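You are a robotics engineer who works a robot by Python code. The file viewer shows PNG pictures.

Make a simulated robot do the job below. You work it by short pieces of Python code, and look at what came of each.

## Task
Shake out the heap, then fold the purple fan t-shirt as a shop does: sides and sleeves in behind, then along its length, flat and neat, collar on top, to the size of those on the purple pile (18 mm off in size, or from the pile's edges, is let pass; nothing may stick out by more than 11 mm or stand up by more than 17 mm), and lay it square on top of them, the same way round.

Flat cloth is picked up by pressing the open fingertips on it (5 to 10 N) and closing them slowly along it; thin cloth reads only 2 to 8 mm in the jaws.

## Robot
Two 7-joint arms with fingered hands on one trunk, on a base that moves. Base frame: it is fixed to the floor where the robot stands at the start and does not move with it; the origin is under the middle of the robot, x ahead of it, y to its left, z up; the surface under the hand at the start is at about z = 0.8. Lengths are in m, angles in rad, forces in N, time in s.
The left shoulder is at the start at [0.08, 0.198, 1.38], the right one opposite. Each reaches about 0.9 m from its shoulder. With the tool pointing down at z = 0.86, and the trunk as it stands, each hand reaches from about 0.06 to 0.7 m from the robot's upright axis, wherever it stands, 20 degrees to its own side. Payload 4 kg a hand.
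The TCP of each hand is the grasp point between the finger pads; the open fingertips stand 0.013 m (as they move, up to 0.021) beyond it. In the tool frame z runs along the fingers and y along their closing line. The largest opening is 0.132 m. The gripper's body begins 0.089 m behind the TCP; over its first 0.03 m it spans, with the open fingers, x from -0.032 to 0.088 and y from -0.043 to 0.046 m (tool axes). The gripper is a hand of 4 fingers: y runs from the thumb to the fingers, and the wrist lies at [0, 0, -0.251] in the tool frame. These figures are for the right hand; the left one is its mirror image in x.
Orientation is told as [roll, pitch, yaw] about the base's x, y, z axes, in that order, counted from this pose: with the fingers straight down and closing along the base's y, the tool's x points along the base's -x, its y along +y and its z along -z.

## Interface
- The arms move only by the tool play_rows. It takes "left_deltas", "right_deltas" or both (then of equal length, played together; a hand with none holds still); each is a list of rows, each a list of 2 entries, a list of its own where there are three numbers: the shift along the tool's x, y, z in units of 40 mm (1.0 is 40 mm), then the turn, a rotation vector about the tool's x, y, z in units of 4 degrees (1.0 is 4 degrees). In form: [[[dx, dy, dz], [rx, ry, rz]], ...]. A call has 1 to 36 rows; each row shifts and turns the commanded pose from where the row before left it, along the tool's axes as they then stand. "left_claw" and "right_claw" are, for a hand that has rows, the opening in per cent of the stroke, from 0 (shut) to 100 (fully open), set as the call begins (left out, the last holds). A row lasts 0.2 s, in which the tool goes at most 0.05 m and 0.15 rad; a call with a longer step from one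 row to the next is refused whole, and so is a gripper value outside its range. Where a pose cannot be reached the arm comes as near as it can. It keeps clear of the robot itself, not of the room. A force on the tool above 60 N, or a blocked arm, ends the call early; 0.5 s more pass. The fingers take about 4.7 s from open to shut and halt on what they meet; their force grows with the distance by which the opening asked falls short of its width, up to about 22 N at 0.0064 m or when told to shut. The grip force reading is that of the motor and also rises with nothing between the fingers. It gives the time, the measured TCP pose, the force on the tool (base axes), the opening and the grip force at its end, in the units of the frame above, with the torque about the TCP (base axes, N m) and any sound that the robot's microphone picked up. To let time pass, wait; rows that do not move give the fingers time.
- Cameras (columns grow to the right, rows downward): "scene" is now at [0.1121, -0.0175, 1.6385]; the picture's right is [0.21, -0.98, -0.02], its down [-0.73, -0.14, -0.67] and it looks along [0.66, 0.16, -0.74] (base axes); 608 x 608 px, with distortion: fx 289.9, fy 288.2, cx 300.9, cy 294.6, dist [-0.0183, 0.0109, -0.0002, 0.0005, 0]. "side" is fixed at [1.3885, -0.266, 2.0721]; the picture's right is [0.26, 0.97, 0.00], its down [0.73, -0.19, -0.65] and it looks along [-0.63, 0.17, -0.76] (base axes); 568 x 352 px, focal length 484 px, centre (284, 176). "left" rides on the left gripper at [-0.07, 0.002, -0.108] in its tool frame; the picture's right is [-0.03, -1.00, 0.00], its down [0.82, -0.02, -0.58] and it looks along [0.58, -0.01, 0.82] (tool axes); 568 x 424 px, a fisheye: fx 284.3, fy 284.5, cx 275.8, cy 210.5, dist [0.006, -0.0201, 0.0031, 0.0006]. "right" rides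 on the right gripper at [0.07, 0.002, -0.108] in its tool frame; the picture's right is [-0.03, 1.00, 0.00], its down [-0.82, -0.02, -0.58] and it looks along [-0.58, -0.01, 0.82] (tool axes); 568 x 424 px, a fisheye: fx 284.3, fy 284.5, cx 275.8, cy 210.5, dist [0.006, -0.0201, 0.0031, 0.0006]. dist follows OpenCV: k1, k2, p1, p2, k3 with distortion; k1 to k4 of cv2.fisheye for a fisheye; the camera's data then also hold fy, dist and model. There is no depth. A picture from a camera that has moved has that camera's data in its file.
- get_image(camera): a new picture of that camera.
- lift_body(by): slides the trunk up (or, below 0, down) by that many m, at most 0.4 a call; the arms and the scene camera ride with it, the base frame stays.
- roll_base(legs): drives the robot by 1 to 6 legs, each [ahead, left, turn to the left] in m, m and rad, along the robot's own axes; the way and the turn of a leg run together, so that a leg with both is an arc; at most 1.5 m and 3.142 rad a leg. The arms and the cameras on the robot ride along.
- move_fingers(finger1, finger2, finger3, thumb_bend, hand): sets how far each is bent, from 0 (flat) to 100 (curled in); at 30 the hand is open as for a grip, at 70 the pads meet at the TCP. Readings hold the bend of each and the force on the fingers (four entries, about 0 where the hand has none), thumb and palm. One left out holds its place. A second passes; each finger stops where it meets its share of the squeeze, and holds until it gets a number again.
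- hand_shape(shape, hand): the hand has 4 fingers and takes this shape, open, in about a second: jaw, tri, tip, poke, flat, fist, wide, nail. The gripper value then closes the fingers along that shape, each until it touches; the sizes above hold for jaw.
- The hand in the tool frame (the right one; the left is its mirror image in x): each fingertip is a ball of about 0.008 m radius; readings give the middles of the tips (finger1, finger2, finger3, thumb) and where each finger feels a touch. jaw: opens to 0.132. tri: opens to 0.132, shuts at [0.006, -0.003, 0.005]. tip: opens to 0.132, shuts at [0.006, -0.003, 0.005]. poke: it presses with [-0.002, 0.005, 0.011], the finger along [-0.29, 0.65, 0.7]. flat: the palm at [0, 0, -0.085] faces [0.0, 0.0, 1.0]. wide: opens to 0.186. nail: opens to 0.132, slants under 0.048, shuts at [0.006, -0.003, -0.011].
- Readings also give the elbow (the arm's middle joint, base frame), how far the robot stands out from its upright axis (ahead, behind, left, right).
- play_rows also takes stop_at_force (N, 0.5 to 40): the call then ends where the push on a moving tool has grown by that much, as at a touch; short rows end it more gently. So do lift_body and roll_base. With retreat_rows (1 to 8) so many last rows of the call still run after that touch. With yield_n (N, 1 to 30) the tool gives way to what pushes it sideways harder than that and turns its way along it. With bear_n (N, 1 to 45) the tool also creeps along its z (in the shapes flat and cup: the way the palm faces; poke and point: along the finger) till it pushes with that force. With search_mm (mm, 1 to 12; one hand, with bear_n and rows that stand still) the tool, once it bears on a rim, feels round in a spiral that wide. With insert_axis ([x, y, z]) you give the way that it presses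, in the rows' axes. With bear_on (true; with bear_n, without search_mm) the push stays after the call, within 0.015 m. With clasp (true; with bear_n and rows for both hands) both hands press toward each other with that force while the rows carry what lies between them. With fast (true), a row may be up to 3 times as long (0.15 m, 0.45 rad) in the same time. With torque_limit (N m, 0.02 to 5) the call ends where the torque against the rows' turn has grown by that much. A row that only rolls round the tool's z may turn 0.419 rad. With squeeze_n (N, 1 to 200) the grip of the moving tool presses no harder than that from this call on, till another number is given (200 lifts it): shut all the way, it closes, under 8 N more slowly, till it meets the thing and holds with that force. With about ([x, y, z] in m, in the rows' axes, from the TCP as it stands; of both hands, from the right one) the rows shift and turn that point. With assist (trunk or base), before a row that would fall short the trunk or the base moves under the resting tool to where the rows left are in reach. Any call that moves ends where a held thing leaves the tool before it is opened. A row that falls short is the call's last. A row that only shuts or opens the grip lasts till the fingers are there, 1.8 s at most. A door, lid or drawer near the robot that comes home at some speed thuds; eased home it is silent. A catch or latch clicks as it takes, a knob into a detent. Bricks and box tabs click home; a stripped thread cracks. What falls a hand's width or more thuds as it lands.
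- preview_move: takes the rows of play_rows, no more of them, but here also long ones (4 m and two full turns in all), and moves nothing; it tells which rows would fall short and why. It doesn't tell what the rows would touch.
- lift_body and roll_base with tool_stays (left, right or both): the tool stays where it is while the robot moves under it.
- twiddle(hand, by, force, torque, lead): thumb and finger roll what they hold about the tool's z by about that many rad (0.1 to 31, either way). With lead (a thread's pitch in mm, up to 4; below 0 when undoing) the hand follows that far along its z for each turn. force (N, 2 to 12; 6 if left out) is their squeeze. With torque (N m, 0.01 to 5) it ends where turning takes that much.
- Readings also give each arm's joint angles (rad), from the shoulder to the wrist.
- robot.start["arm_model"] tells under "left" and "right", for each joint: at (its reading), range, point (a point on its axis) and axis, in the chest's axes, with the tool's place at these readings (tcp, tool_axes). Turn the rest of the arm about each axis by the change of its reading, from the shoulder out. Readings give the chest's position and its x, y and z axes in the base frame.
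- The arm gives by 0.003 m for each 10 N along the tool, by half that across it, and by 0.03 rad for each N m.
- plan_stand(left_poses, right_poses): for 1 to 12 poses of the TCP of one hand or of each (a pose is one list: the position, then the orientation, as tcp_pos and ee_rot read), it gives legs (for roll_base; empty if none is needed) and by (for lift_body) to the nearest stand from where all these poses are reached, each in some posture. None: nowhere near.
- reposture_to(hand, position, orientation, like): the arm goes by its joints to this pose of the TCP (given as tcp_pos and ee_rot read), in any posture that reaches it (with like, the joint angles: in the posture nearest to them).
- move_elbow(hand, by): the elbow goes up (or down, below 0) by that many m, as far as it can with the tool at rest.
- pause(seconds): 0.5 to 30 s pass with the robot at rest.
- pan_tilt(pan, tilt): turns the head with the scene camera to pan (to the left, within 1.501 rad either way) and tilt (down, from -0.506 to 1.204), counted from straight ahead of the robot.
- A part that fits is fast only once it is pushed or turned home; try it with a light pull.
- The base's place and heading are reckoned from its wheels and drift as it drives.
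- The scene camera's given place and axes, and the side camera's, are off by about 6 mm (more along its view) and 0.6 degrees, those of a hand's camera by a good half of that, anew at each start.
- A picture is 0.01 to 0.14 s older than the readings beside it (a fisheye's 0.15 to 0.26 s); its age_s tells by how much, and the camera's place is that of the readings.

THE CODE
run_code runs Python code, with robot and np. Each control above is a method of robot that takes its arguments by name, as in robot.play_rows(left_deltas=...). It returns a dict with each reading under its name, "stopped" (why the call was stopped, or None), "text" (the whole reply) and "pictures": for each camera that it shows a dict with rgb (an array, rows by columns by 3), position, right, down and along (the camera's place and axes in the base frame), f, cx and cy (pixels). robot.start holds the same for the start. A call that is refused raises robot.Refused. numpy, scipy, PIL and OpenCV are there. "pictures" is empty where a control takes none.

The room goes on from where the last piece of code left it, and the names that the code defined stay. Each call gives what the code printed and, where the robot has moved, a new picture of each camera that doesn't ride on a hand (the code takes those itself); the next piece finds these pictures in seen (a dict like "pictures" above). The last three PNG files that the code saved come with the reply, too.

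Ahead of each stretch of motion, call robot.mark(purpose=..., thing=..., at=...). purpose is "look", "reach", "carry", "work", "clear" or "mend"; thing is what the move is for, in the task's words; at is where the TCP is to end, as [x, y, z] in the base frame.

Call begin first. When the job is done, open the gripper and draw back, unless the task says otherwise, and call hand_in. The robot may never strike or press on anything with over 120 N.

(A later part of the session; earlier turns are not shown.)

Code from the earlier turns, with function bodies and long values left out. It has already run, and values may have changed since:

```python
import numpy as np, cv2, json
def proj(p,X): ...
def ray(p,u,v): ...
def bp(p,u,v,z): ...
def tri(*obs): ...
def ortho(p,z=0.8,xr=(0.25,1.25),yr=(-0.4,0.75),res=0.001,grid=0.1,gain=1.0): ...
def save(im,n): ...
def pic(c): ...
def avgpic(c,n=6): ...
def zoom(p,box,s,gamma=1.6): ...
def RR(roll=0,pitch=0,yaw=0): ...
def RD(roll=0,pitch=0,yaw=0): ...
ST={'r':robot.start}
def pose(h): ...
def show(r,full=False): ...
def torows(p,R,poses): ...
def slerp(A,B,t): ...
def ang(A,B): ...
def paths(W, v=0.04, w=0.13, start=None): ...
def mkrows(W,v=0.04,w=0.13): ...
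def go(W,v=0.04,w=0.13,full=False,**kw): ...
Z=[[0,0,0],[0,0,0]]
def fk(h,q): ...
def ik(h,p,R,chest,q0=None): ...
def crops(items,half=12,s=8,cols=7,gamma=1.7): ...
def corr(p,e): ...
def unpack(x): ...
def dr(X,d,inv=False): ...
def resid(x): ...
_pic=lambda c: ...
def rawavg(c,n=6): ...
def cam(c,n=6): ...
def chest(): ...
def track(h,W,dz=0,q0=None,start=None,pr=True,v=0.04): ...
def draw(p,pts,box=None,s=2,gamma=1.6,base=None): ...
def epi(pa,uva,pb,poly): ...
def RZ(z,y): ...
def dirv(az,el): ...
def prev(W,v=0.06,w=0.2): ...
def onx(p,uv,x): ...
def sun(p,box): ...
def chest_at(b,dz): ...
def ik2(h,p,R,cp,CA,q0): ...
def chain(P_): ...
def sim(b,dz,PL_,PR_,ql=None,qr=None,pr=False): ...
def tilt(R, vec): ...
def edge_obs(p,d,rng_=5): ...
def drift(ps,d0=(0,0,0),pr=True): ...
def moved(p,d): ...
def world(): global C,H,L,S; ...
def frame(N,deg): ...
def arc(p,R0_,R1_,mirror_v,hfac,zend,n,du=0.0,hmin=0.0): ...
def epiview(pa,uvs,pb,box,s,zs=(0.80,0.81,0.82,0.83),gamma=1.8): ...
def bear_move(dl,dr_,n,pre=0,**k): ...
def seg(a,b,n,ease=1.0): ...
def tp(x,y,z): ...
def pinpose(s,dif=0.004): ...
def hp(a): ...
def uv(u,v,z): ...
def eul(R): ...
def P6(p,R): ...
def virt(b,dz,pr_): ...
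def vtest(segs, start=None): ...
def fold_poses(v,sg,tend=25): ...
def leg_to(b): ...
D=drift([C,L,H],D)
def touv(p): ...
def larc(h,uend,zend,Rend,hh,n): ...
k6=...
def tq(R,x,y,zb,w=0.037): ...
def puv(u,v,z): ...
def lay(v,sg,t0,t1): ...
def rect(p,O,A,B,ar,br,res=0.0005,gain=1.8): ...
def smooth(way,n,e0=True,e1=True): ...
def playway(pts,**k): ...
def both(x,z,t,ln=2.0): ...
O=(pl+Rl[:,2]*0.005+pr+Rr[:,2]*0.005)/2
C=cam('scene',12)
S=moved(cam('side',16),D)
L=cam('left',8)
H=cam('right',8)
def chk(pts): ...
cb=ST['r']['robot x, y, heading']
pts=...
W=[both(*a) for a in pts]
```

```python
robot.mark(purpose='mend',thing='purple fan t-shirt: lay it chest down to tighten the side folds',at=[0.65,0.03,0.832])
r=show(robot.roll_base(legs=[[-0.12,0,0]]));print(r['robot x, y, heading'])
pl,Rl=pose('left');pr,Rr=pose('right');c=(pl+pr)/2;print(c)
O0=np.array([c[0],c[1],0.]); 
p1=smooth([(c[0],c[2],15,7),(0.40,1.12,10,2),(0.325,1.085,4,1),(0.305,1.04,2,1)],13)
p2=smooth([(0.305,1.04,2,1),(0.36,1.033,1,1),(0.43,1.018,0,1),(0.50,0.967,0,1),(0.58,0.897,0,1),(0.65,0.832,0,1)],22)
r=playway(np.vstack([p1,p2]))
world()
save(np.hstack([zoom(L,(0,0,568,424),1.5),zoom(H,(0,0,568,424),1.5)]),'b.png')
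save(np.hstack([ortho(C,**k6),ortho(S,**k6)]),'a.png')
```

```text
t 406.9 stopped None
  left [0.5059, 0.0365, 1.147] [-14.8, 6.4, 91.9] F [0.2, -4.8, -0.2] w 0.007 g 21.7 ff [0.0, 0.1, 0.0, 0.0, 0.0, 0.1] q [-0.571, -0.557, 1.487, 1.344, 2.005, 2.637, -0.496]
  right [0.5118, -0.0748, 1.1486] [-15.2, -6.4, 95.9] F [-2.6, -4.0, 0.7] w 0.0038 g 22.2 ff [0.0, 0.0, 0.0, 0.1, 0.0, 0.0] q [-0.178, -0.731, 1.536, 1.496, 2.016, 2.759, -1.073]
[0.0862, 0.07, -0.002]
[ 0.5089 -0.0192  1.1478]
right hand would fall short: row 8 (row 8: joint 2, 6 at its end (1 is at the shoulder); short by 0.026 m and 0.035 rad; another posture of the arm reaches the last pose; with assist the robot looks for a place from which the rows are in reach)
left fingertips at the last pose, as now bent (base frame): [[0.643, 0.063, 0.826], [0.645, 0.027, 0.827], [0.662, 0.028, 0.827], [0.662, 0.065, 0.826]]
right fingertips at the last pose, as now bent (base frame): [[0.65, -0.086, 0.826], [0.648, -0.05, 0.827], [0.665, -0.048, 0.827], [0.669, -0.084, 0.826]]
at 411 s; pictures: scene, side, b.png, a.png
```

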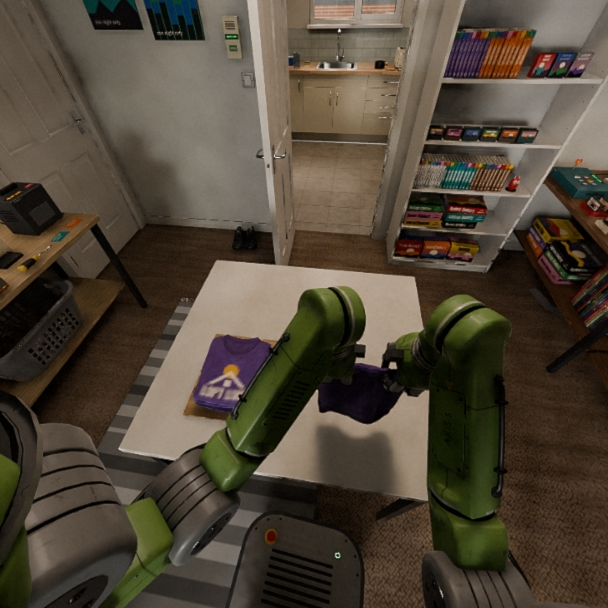

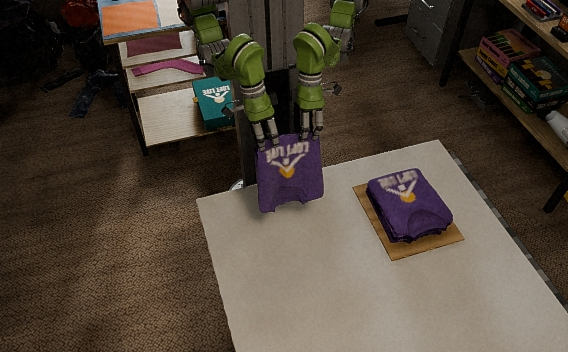

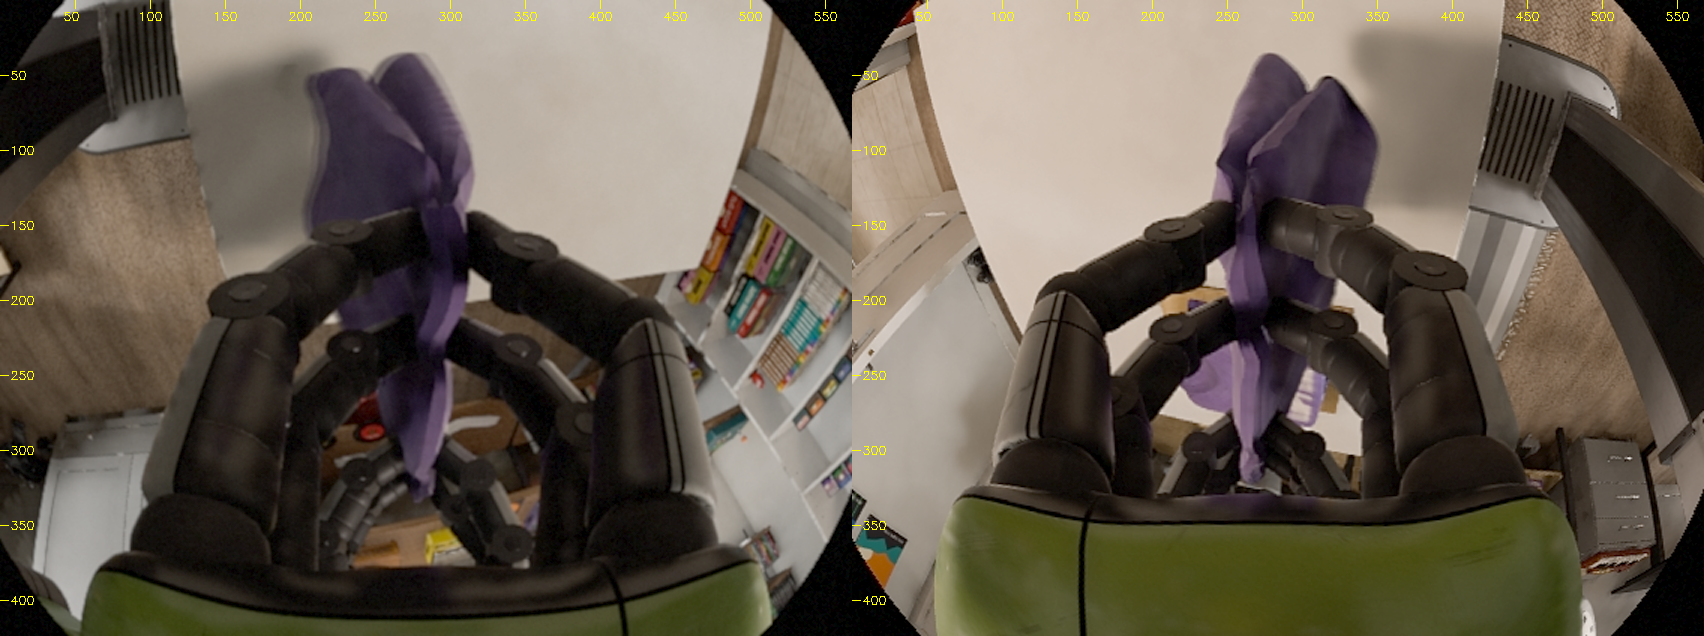

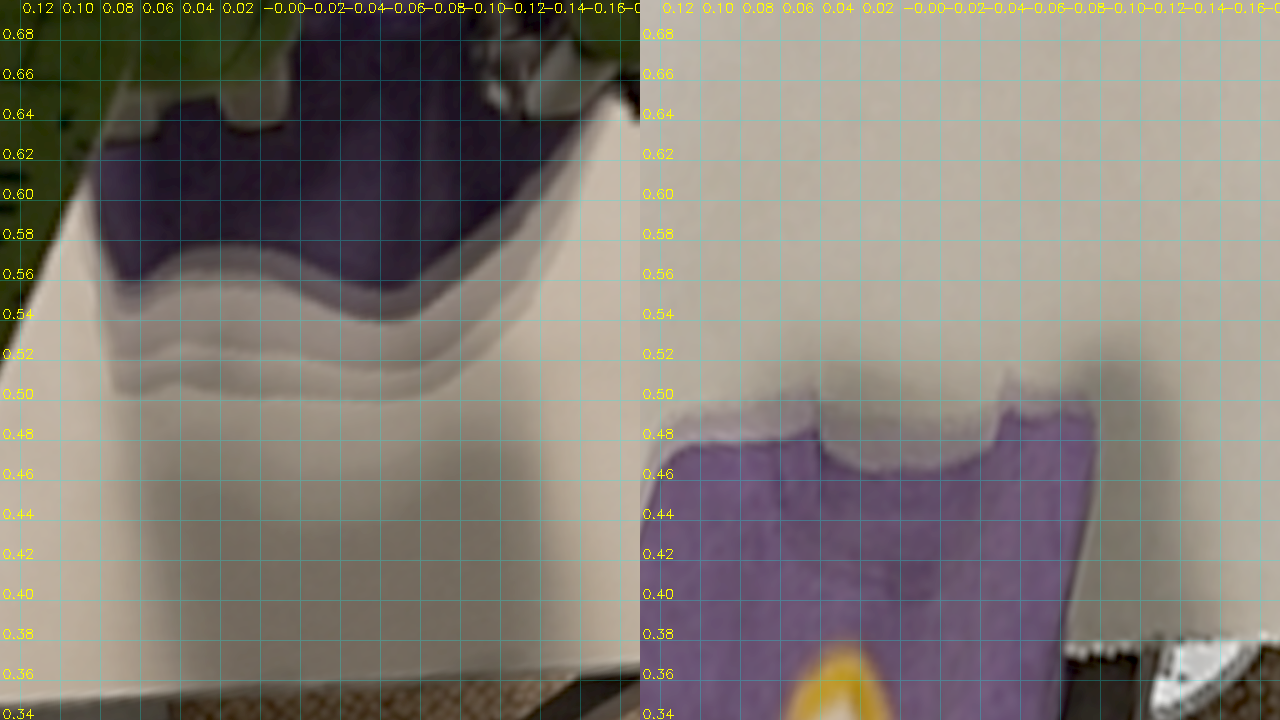

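```python
ok=None
for t1,t2 in ((13,7),(11,6),(15,9),(9,4)):
    p1=smooth([(c[0],c[2],15,7),(0.43,1.095,t1,3),(0.335,1.072,t2,1.5),(0.305,1.04,3,1)],13)
    p2=smooth([(0.305,1.04,3,1),(0.36,1.033,2,1),(0.43,1.018,1,1),(0.50,0.967,0,1),(0.58,0.897,0,1),(0.65,0.832,0,1)],22)
    t=chk(np.vstack([p1,p2]));print(t1,t2,t)
    if 'every row' in t[0]: ok=np.vstack([p1,p2]);break
if ok is not None:
    r=playway(ok)
    world()
    save(np.hstack([zoom(L,(0,0,568,424),1.5),zoom(H,(0,0,568,424),1.5)]),'b.png')
    save(np.hstack([ortho(C,**k6),ortho(S,**k6)]),'a.png')
```

```text
13 7 ['every row is in reach']
t 419.5 stopped None
  left [0.6492, 0.0469, 0.8309] [-0.2, 0.8, 93.0] F [-2.0, -4.0, 0.7] w 0.007 g 21.6 ff [0.0, 0.1, 0.0, 0.1, 0.0, 0.1] q [-0.386, 0.489, 0.298, 0.55, 2.709, 1.571, -0.033]
  right [0.6548, -0.0666, 0.8315] [-0.2, -1.1, 95.1] F [-5.1, -6.7, 0.6] w 0.004 g 21.9 ff [0.1, 0.0, 0.1, 0.1, 0.0, 0.0] q [-0.166, 0.34, 0.34, 0.752, 2.615, 1.717, -0.449]
at 420 s; pictures: scene, side, b.png, a.png
```

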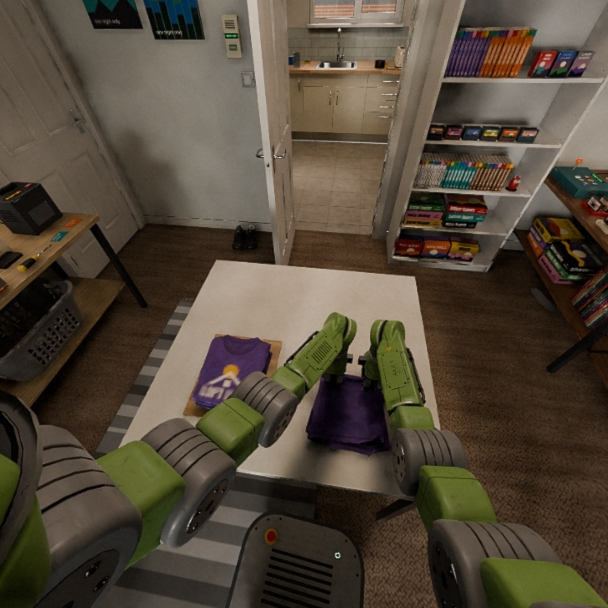

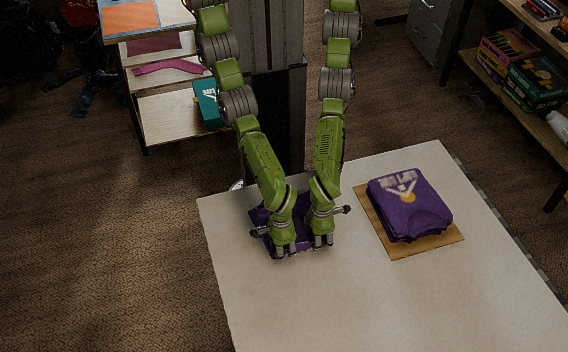

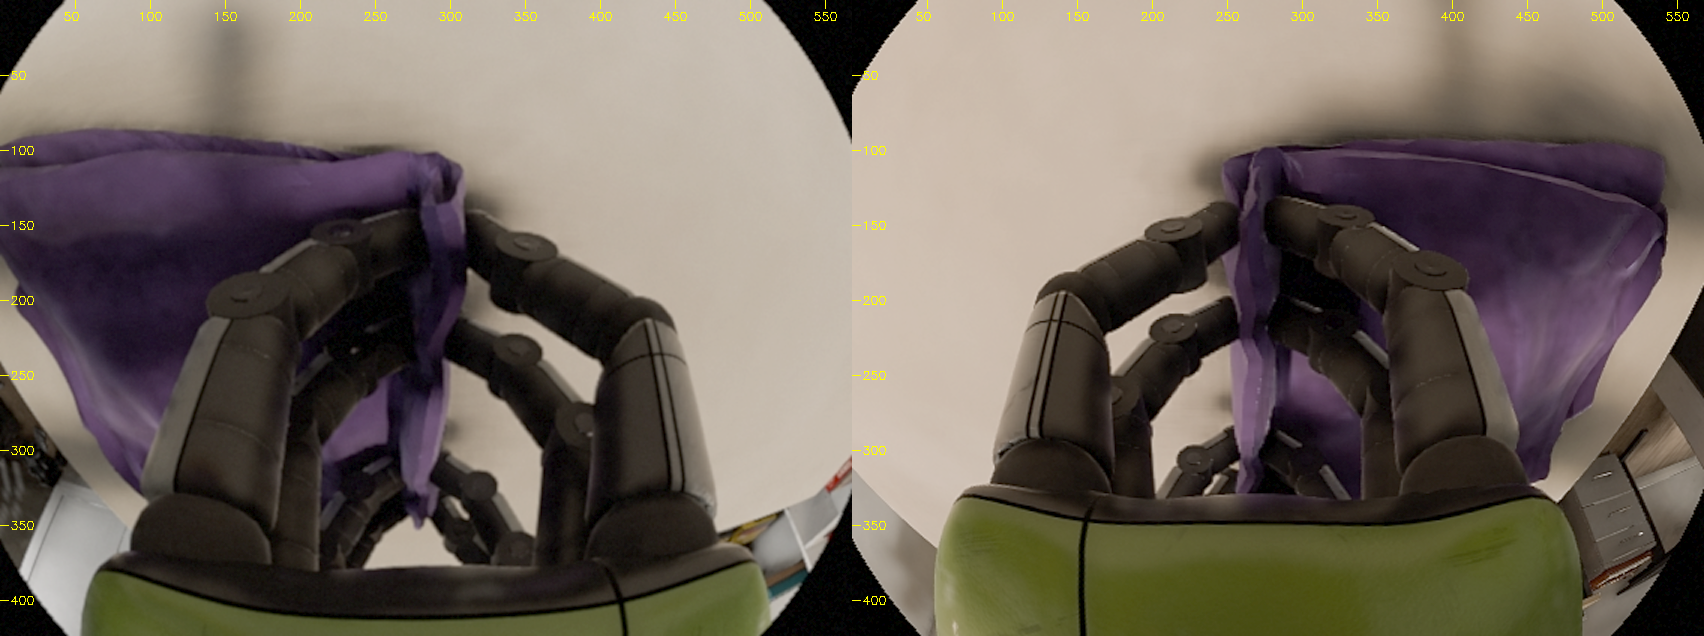

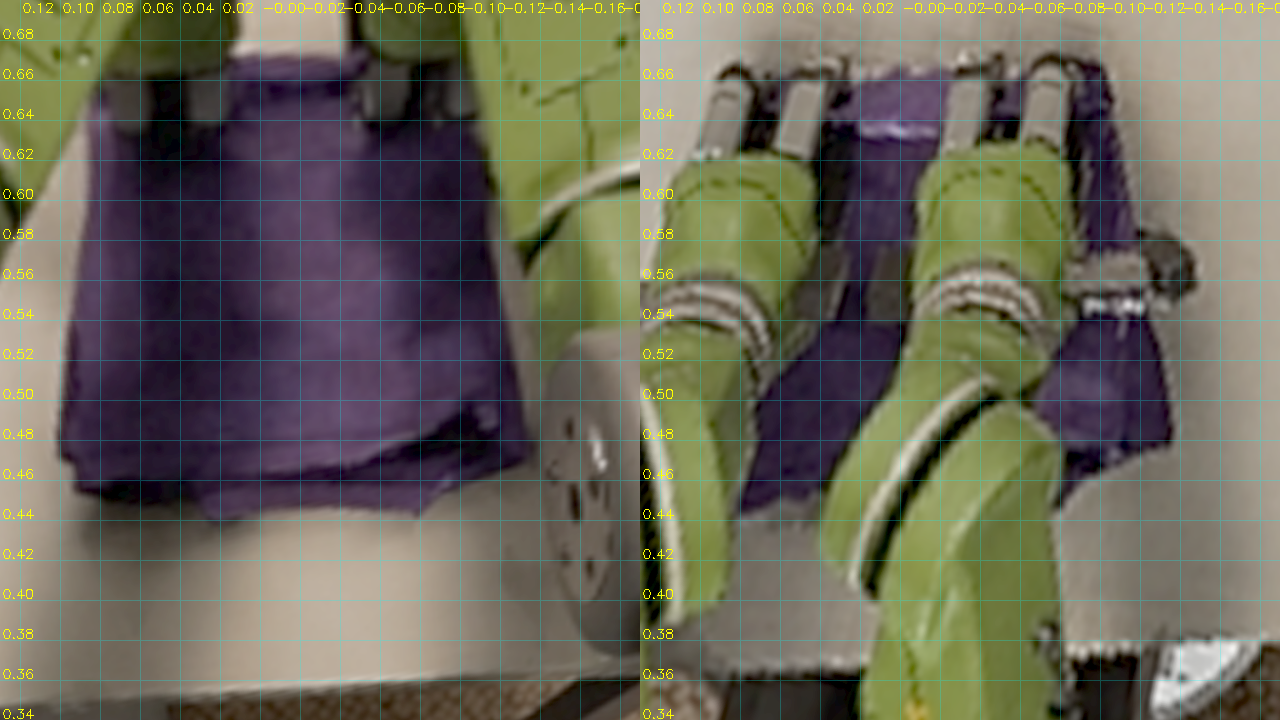

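```python
pl,Rl=pose('left');pr,Rr=pose('right')
RLv=tilt(RD(0,0,93),[0,-2.5]);RRv=tilt(RD(0,0,95),[0,2.5])
WL=[(pl+[0,0,0.004],Rl),(pl+[0,0,0.04],Rl),(np.array([0.52,0.055,0.95]),RLv),(np.array([0.335,0.06,0.995]),RLv)]
WR=[(pr+[0,0,0.004],Rr),(pr+[0,0,0.04],Rr),(np.array([0.53,-0.08,0.95]),RRv),(np.array([0.35,-0.085,0.995]),RRv)]
r=prev({'left':WL,'right':WR},v=0.03)
if 'every row' in r['text']:
    r=go({'left':WL,'right':WR},v=[0.001,0.012,0.03,0.035],left_claw=26,right_claw=26)
    robot.mark(purpose='mend',thing='purple fan t-shirt: open the length fold by the hem corners',at=[0.47,0.06,0.83])
    r=show(robot.roll_base(legs=[[0.165,0.003,0]]));print(r['robot x, y, heading'])
    r=show(robot.lift_body(by=-0.11))
world();D=drift([C,L,H],D);S=moved(cam('side',5),D)
save(np.hstack([zoom(L,(0,0,568,424),1.5),zoom(H,(0,0,568,424),1.5)]),'b.png')
k6=dict(z=0.814,xr=(0.38,0.72),yr=(-0.17,0.15),res=0.0005,gain=1.7,grid=0.02)
save(np.hstack([ortho(C,**k6),ortho(S,**k6)]),'a.png')
save(np.hstack([ortho(L,**k6),ortho(H,**k6)]),'c.png')
```

```text
16 rows: ['every row is in reach']
t 423.9 stopped None
  left [0.3311, 0.0603, 0.9985] [-0.2, 2.8, 93.2] F [-0.2, -3.9, -0.6] w 0.0346 g 0.1 ff [0.0, 0.1, 0.1, 0.0, 0.1, 0.1] q [-0.808, -0.927, 1.129, 1.747, 2.257, 2.431, -0.052]
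  right [0.3483, -0.0845, 0.9975] [-0.3, -2.4, 95.1] F [-3.6, -5.2, 0.1] w 0.0353 g 0.1 ff [0.0, 0.1, 0.1, 0.0, 0.0, 0.0] q [-0.326, -1.025, 1.018, 1.955, 2.157, 2.527, -0.761]
t 426.0 stopped None
  left [0.4974, 0.0642, 0.9973] [0.3, 2.7, 93.3] F [-1.8, -3.9, -0.2] w 0.0346 g 0.0 ff [0.1, 0.1, 0.0, 0.0, 0.0, 0.1] q [-0.803, -0.923, 1.131, 1.738, 2.258, 2.433, -0.059]
  right [0.5147, -0.0806, 0.9963] [0.1, -2.4, 95.2] F [-4.4, -6.3, -1.0] w 0.0353 g 0.0 ff [0.1, 0.0, 0.0, 0.1, 0.0, 0.0] q [-0.323, -1.023, 1.023, 1.946, 2.154, 2.531, -0.766]
[0.2525, 0.0743, 0.001]
t 427.9 stopped None
  left [0.4945, 0.0632, 0.8898] [0.2, 2.7, 93.3] F [0.0, -2.8, -0.4] w 0.0346 g 0.0 ff [0.0, 0.1, 0.0, 0.0, 0.0, 0.0] q [-0.815, -0.904, 1.114, 1.744, 2.25, 2.443, -0.054]
  right [0.5125, -0.0801, 0.8874] [0.0, -2.4, 95.2] F [-5.3, -6.4, -0.2] w 0.0353 g 0.1 ff [0.0, 0.1, 0.0, 0.1, 0.0, 0.0] q [-0.314, -1.009, 0.997, 1.96, 2.154, 2.532, -0.775]
n 148 d [ 0.0044 -0.      0.0081] pile shift [0.0014 0.0048 0.    ] shirt shift [0.0044 0.0049 0.    ] med 0.18
at 428 s; pictures: scene, side, b.png, a.png, c.png
```

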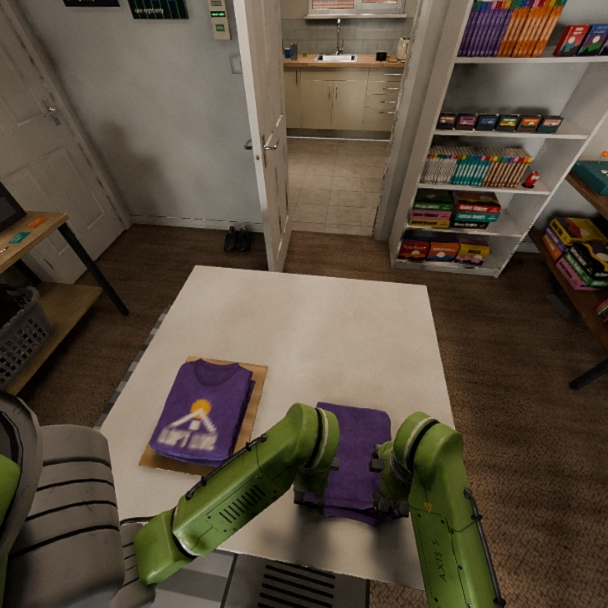

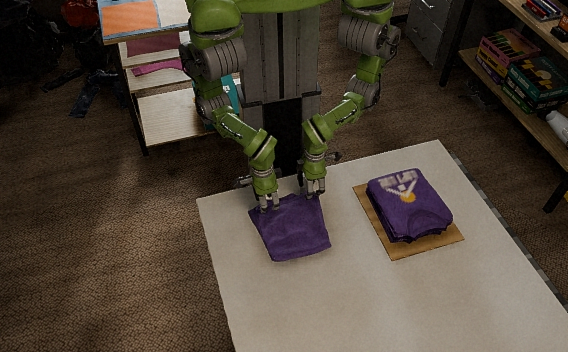

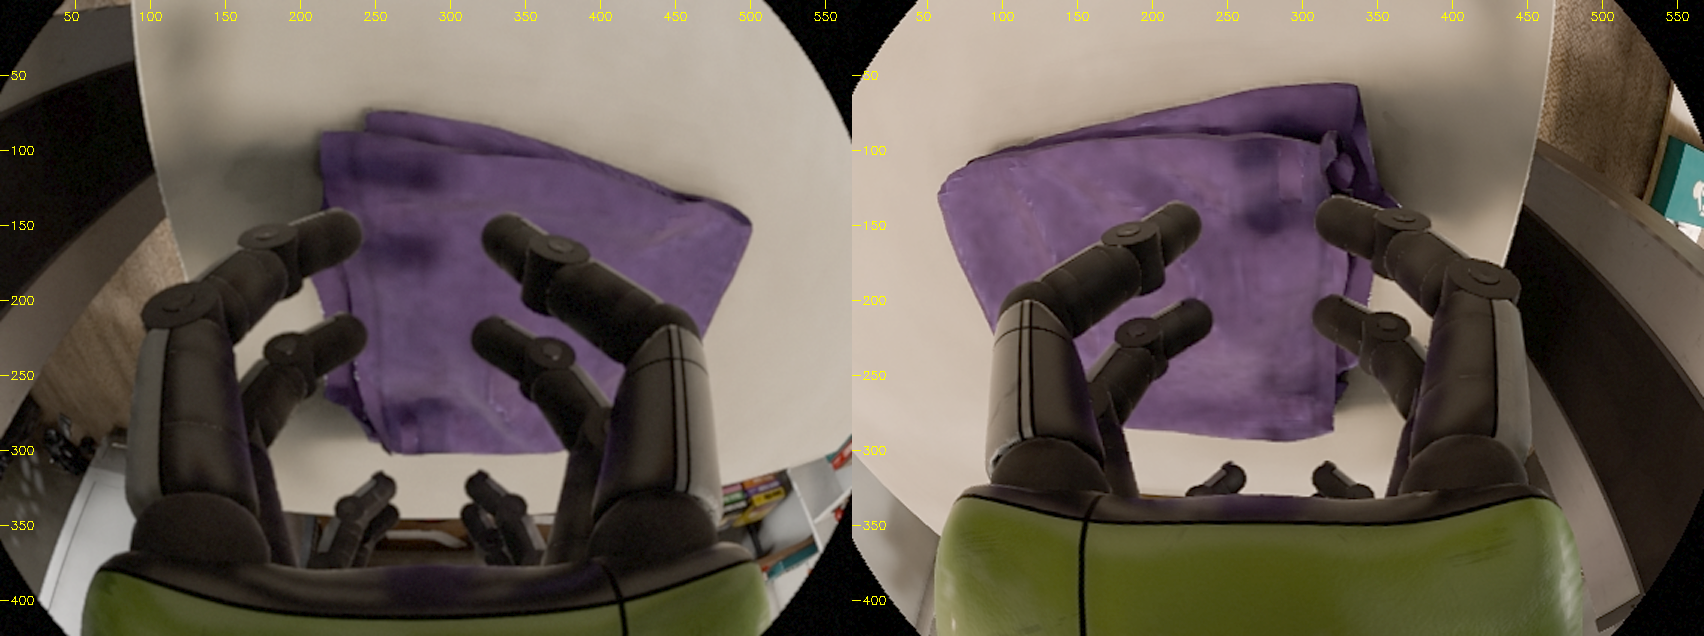

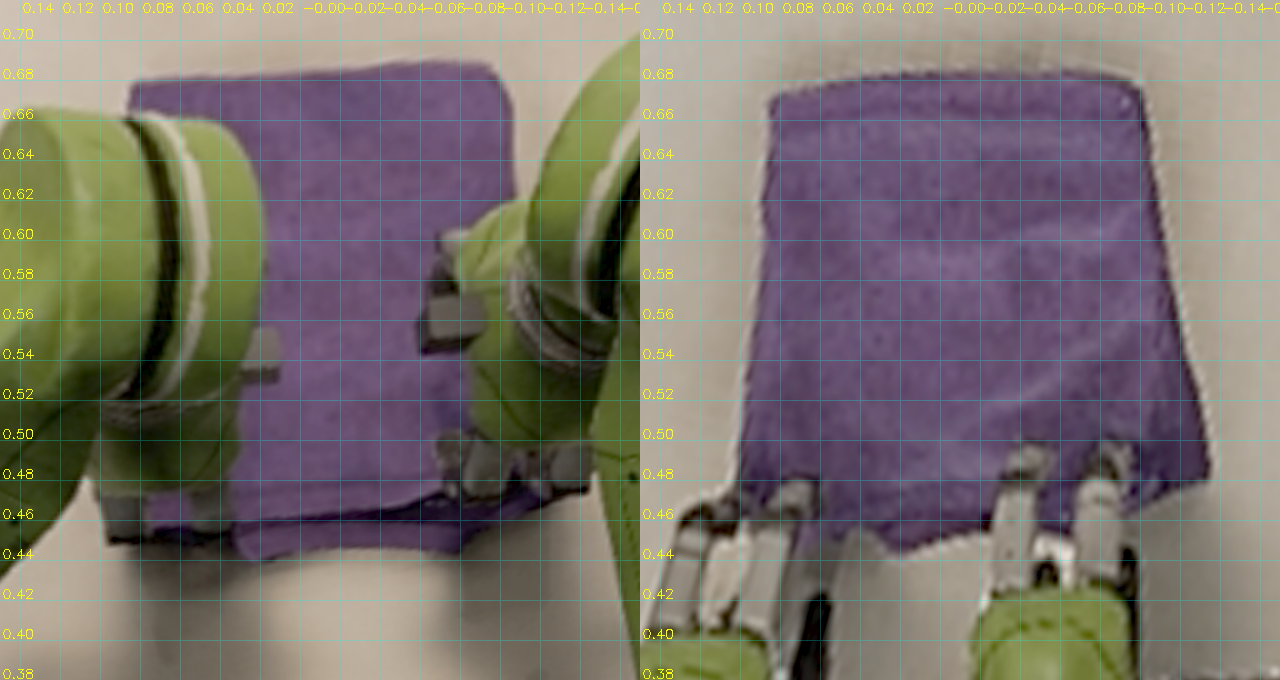

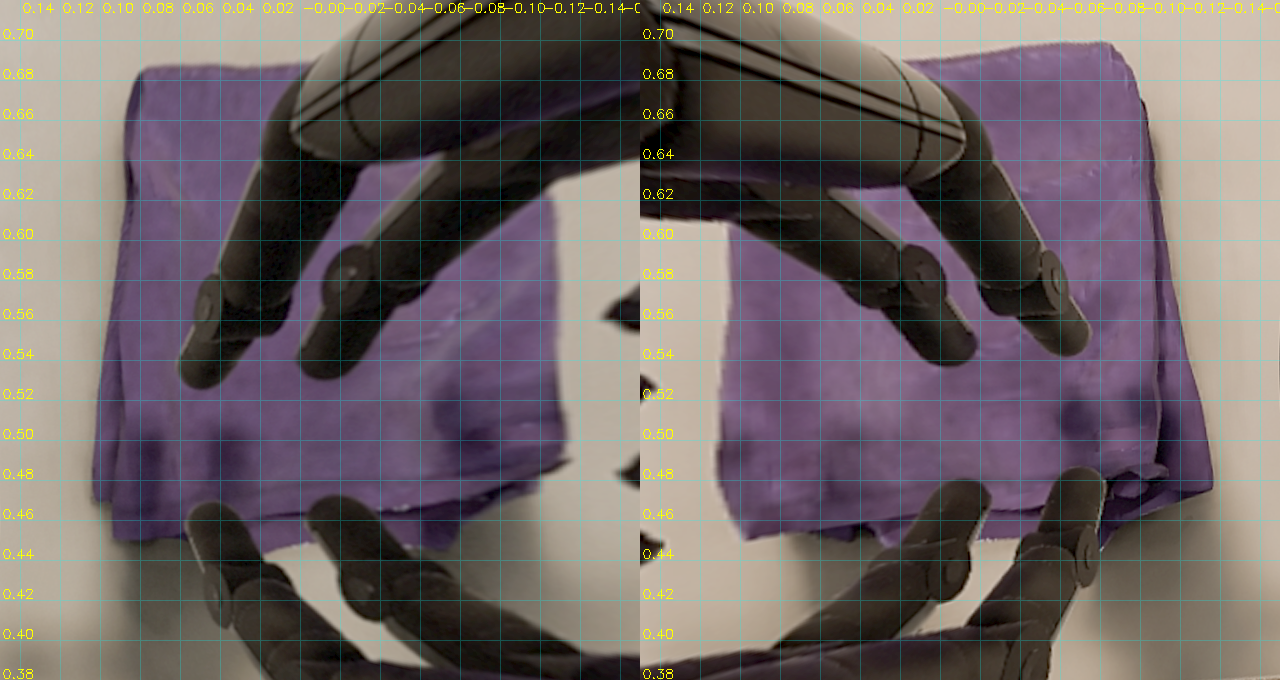

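```python
RLg=tilt(RD(0,0,96),[0,-1.5]);RRg=tilt(RD(0,0,98),[0,1.5])
GL=np.array([0.457,0.064,0.8225]);GR=np.array([0.484,-0.080,0.8230])
WL=[(GL+[0.003,0,0.028],RLg),(GL,RLg)];WR=[(GR+[0.003,0,0.028],RRg),(GR,RRg)]
r=prev({'left':WL,'right':WR},v=0.012)
if 'every row' in r['text']:
    r=go({'left':WL,'right':WR},v=[0.018,0.008])
    L=cam('left',3);H=cam('right',3)
    im1=np.hstack([zoom(L,(0,0,568,424),1.5),zoom(H,(0,0,568,424),1.5)])
    save(im1,'b.png')
```

```text
8 rows: ['every row is in reach']
t 429.7 stopped None
  left [0.4568, 0.0642, 0.8226] [0.1, 1.6, 95.9] F [0.1, -4.0, 2.6] w 0.0349 g 0.1 ff [0.0, 0.0, 0.0, 0.0, 0.0, 0.0] q [-0.963, -0.873, 0.885, 1.78, 2.402, 2.183, 0.304]
  right [0.4844, -0.0802, 0.823] [-0.2, -1.6, 98.0] F [-4.5, -7.0, 1.3] w 0.0355 g 0.0 ff [0.0, 0.0, 0.1, 0.0, 0.0, 0.1] q [-0.379, -0.909, 0.637, 2.075, 2.332, 2.262, -0.574]
at 430 s; pictures: scene, side, b.png
```

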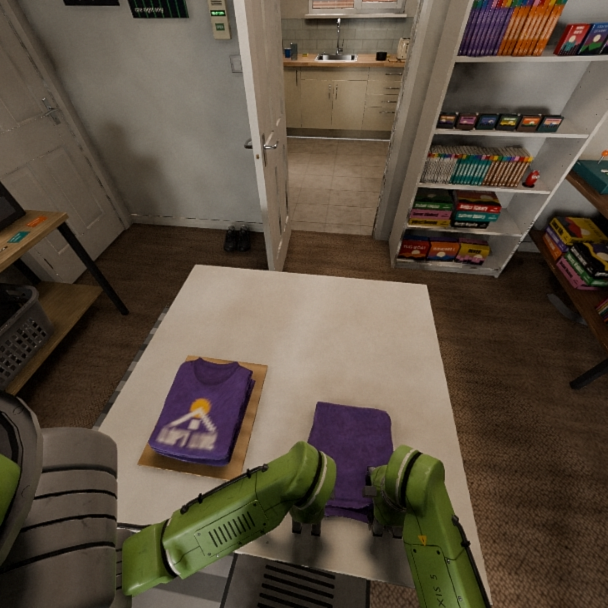

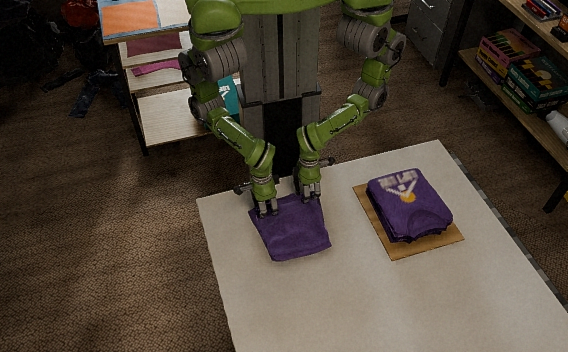

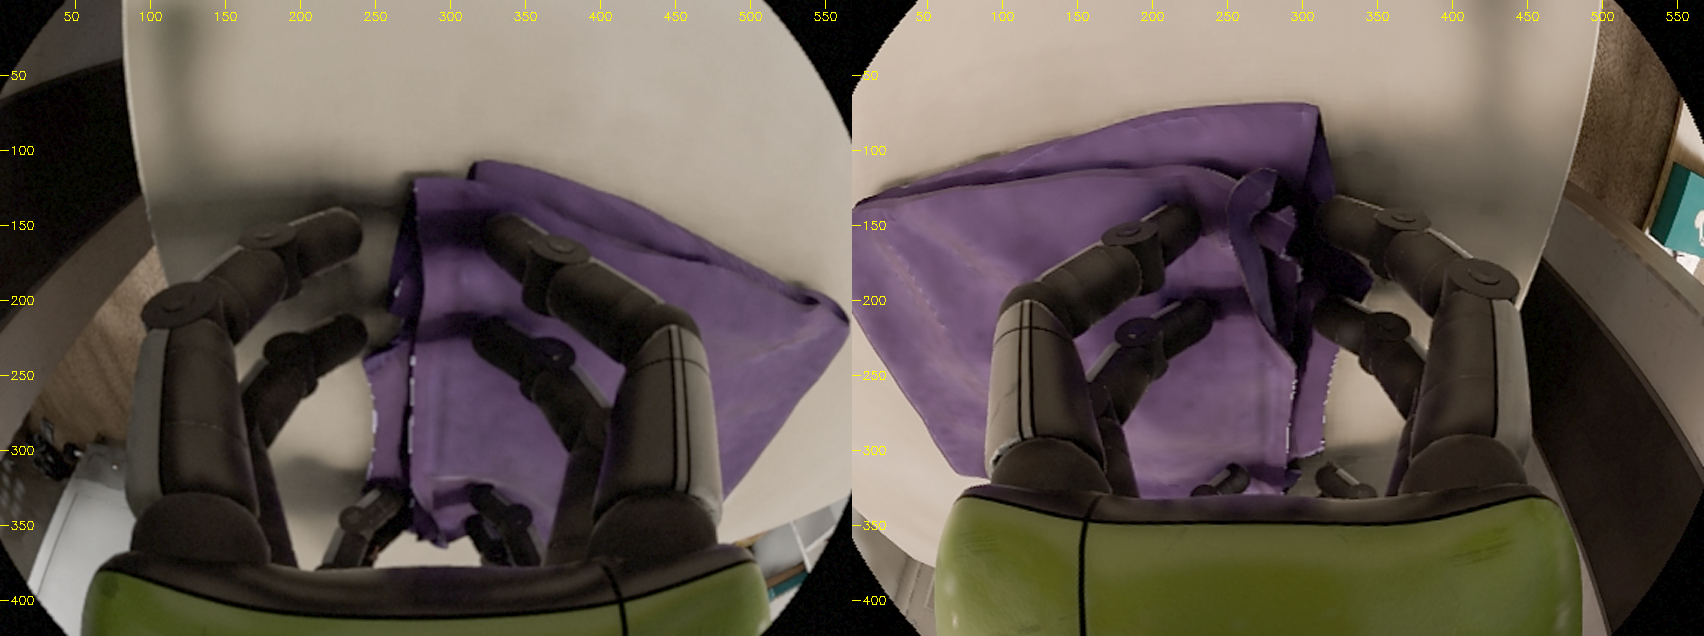

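```python
pl,Rl=pose('left')
tipin=pl+Rl@np.array([0,-0.025,0.005]);Rn=tilt(Rl,[8,0]);pn=tipin-Rn@np.array([0,-0.025,0.005])
rl=torows(pl,Rl,seg((pl,Rl),(pn,Rn),2)+seg((pn,Rn),(pn+[0.002,0,0.003],Rn),6))
r=show(robot.play_rows(left_deltas=rl,right_deltas=[Z]*8,left_claw=0,right_claw=0))
L=cam('left',3);H=cam('right',3)
save(np.hstack([zoom(L,(0,0,568,424),1.5),zoom(H,(0,0,568,424),1.5)]),'b.png')
save(np.hstack([zoom(L,(180,90,370,370),3.2,2.2),zoom(H,(180,90,370,370),3.2,2.2)]),'c.png')
```

```text
t 431.8 stopped None
  left [0.4575, 0.0644, 0.8217] [-8.1, 2.5, 95.7] F [-1.2, -4.4, 3.7] w 0.0 g 12.2 ff [0.0, 0.0, 0.0, 0.1, 0.1, 0.1] q [-1.108, -0.897, 0.815, 1.862, 2.342, 2.054, 0.501]
  right [0.4841, -0.0801, 0.8243] [-0.3, -1.6, 98.0] F [-3.1, -6.4, 4.8] w 0.0 g 21.9 ff [0.0, 0.0, 0.0, 0.0, 0.0, 0.0] q [-0.38, -0.911, 0.639, 2.079, 2.328, 2.267, -0.576]
at 433 s; pictures: scene, side, b.png, c.png
```

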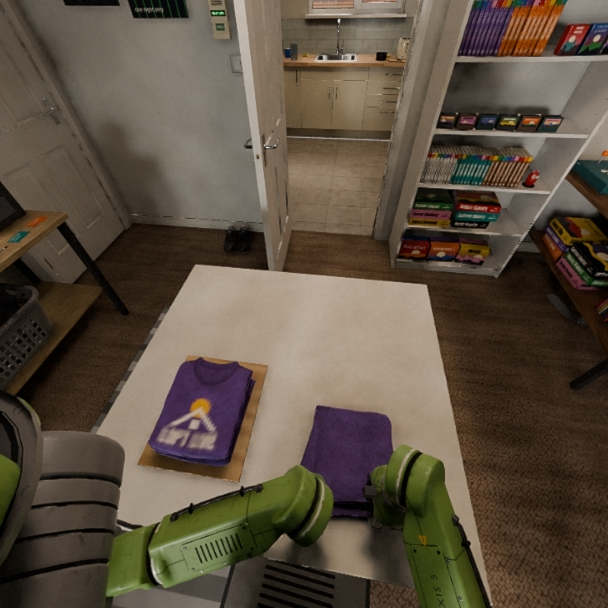

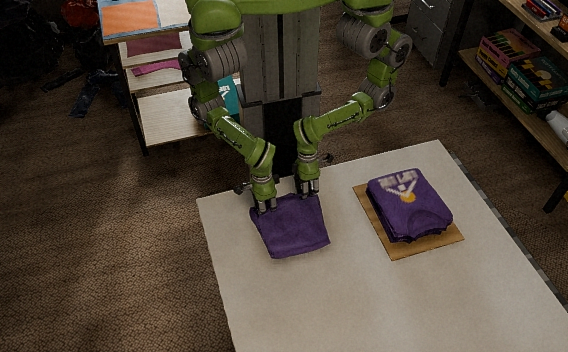

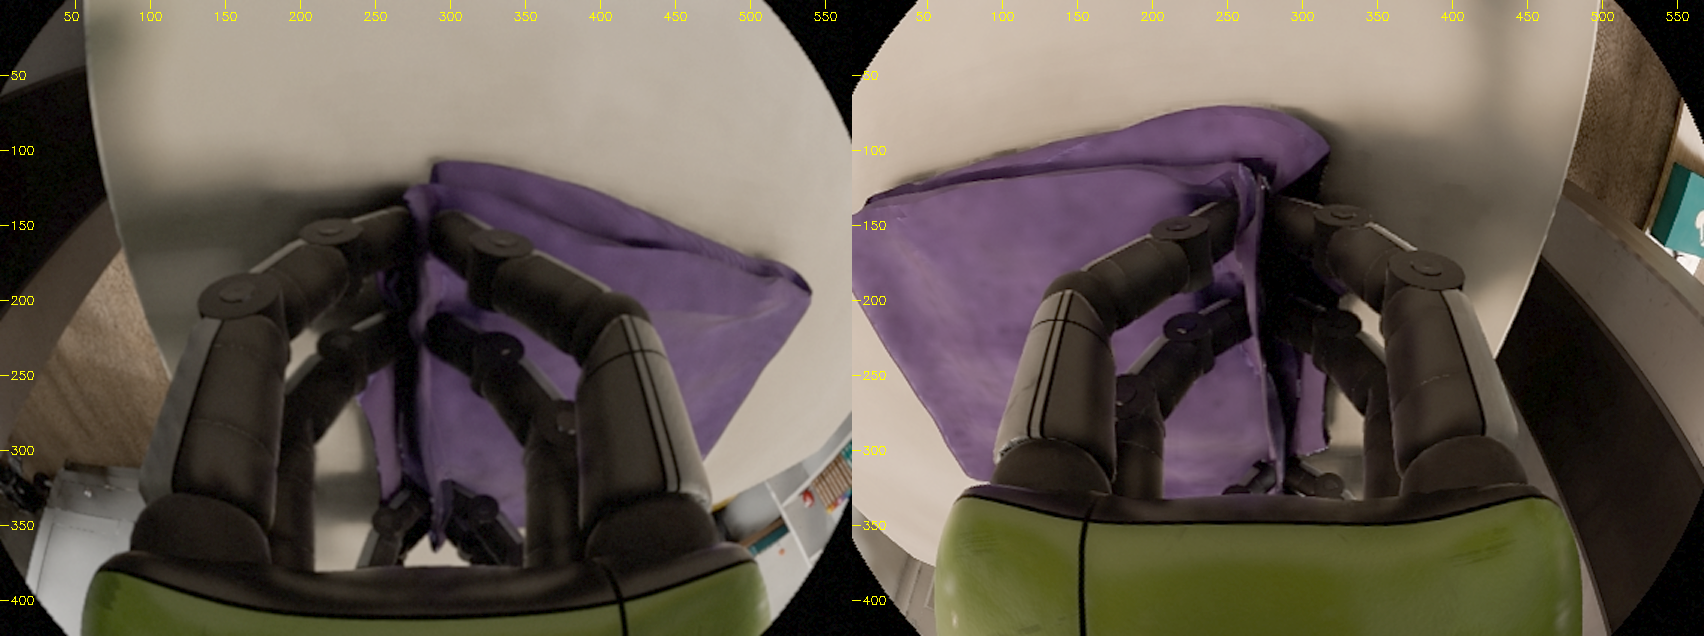

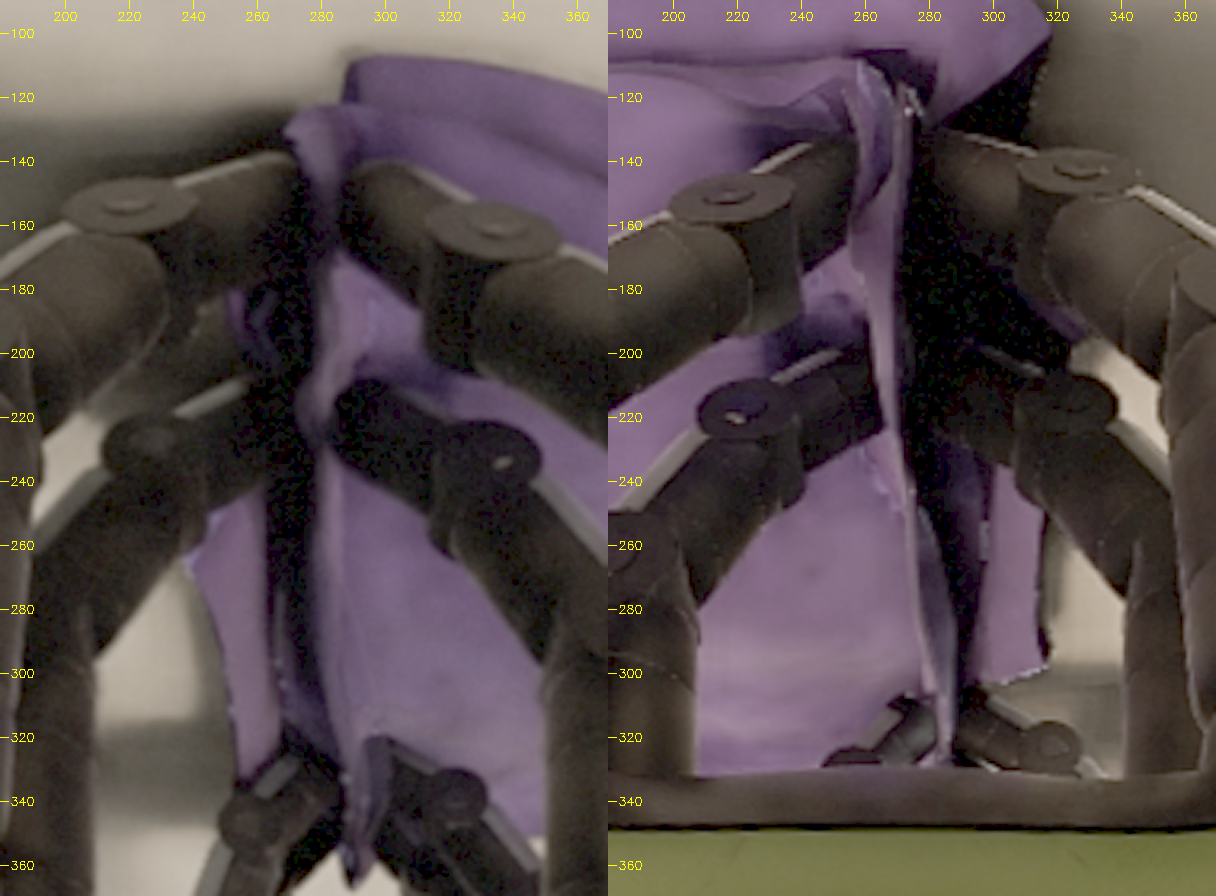

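```python
print(pose('left'),pose('right'))
world()
save(np.hstack([zoom(L,(0,0,568,424),1.6),zoom(H,(0,0,568,424),1.6)]),'a.png')
save(np.hstack([ortho(C,**k6),ortho(S,**k6)]),'b.png')
```

```text
(array([0.4575, 0.0644, 0.8217]), array([[ 0.0989, -0.9846,  0.1442],
       [-0.9941, -0.1042, -0.0294],
       [ 0.044 , -0.1404, -0.9891]])) (array([ 0.4841, -0.0801,  0.8243]), array([[ 0.1387, -0.9903,  0.0011],
       [-0.9899, -0.1386,  0.0284],
       [-0.028 , -0.005 , -0.9996]]))
at 441 s; pictures: a.png, b.png
```

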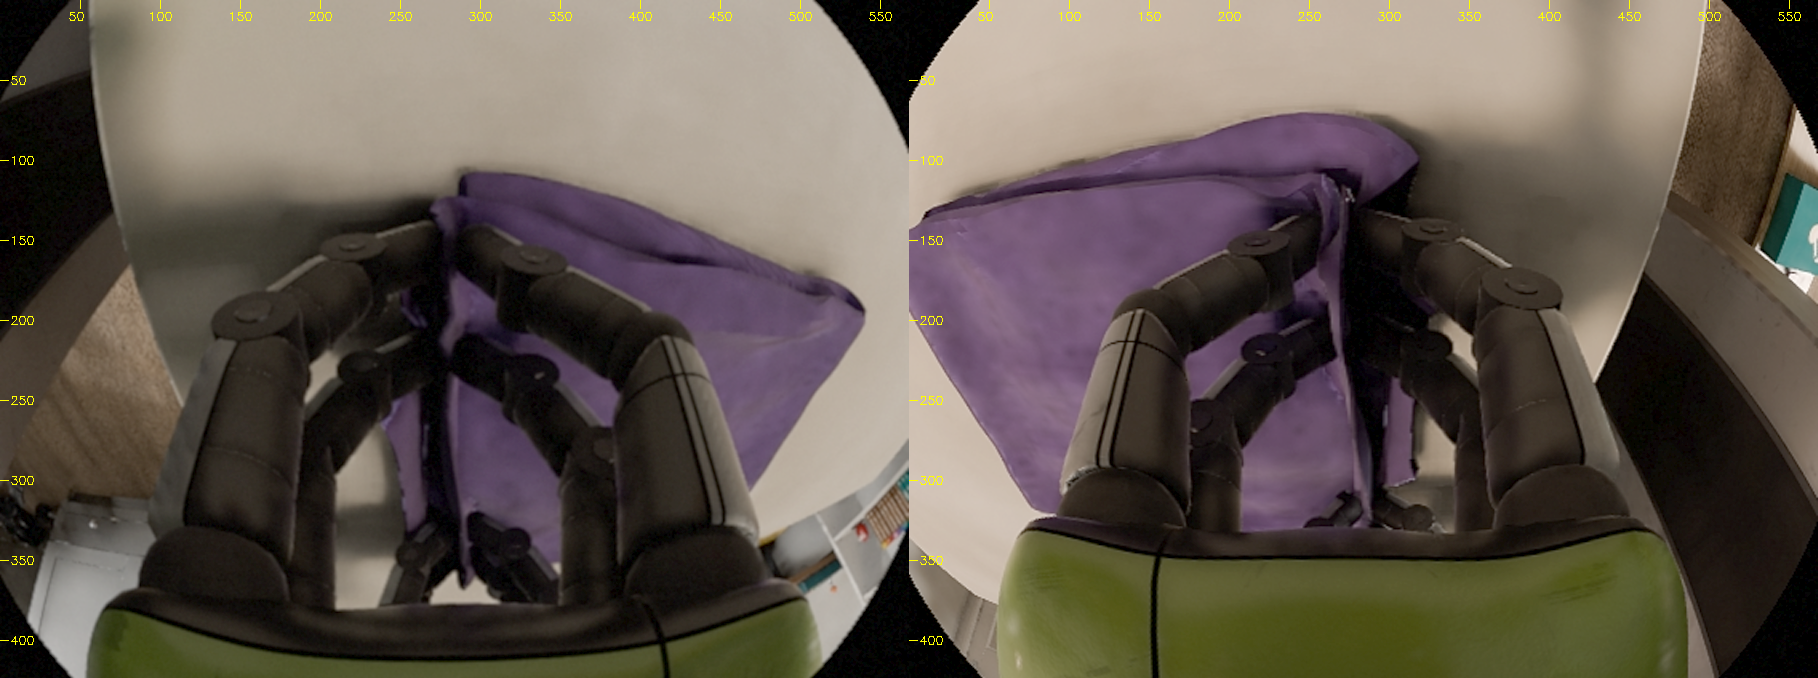

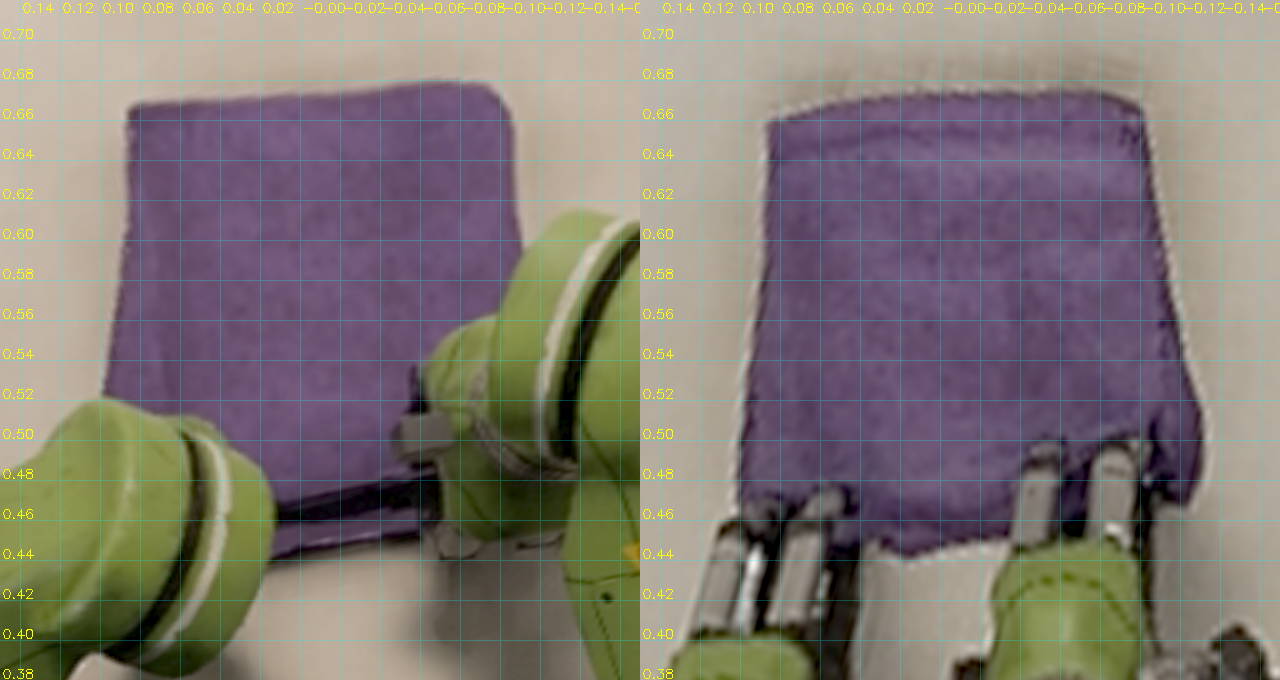

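```python
robot.mark(purpose='mend',thing='purple fan t-shirt: open the length fold again',at=[0.47,0.0,0.86])
pl,Rl=pose('left');pr,Rr=pose('right')
r=go({'left':[(pl+[0.006,0,0.035],Rl)],'right':[(pr+[0.006,0,0.035],Rr)]},v=0.012)
world()
save(np.hstack([zoom(L,(0,0,568,424),1.6),zoom(H,(0,0,568,424),1.6)]),'a.png')
save(np.hstack([ortho(C,**k6),ortho(S,**k6)]),'b.png')
```

```text
t 442.9 stopped None
  left [0.4656, 0.064, 0.8553] [-8.0, 2.5, 95.7] F [-0.2, -4.0, 0.5] w 0.0 g 22.1 ff [0.0, 0.0, 0.0, 0.0, 0.0, 0.0] q [-1.07, -0.934, 0.916, 1.888, 2.271, 2.185, 0.38]
  right [0.4909, -0.0804, 0.8576] [-0.1, -1.6, 98.0] F [-3.5, -5.7, -0.6] w 0.0 g 21.7 ff [0.0, 0.1, 0.0, 0.0, 0.0, 0.0] q [-0.367, -0.956, 0.777, 2.077, 2.213, 2.436, -0.705]
at 447 s; pictures: scene, side, a.png, b.png
```

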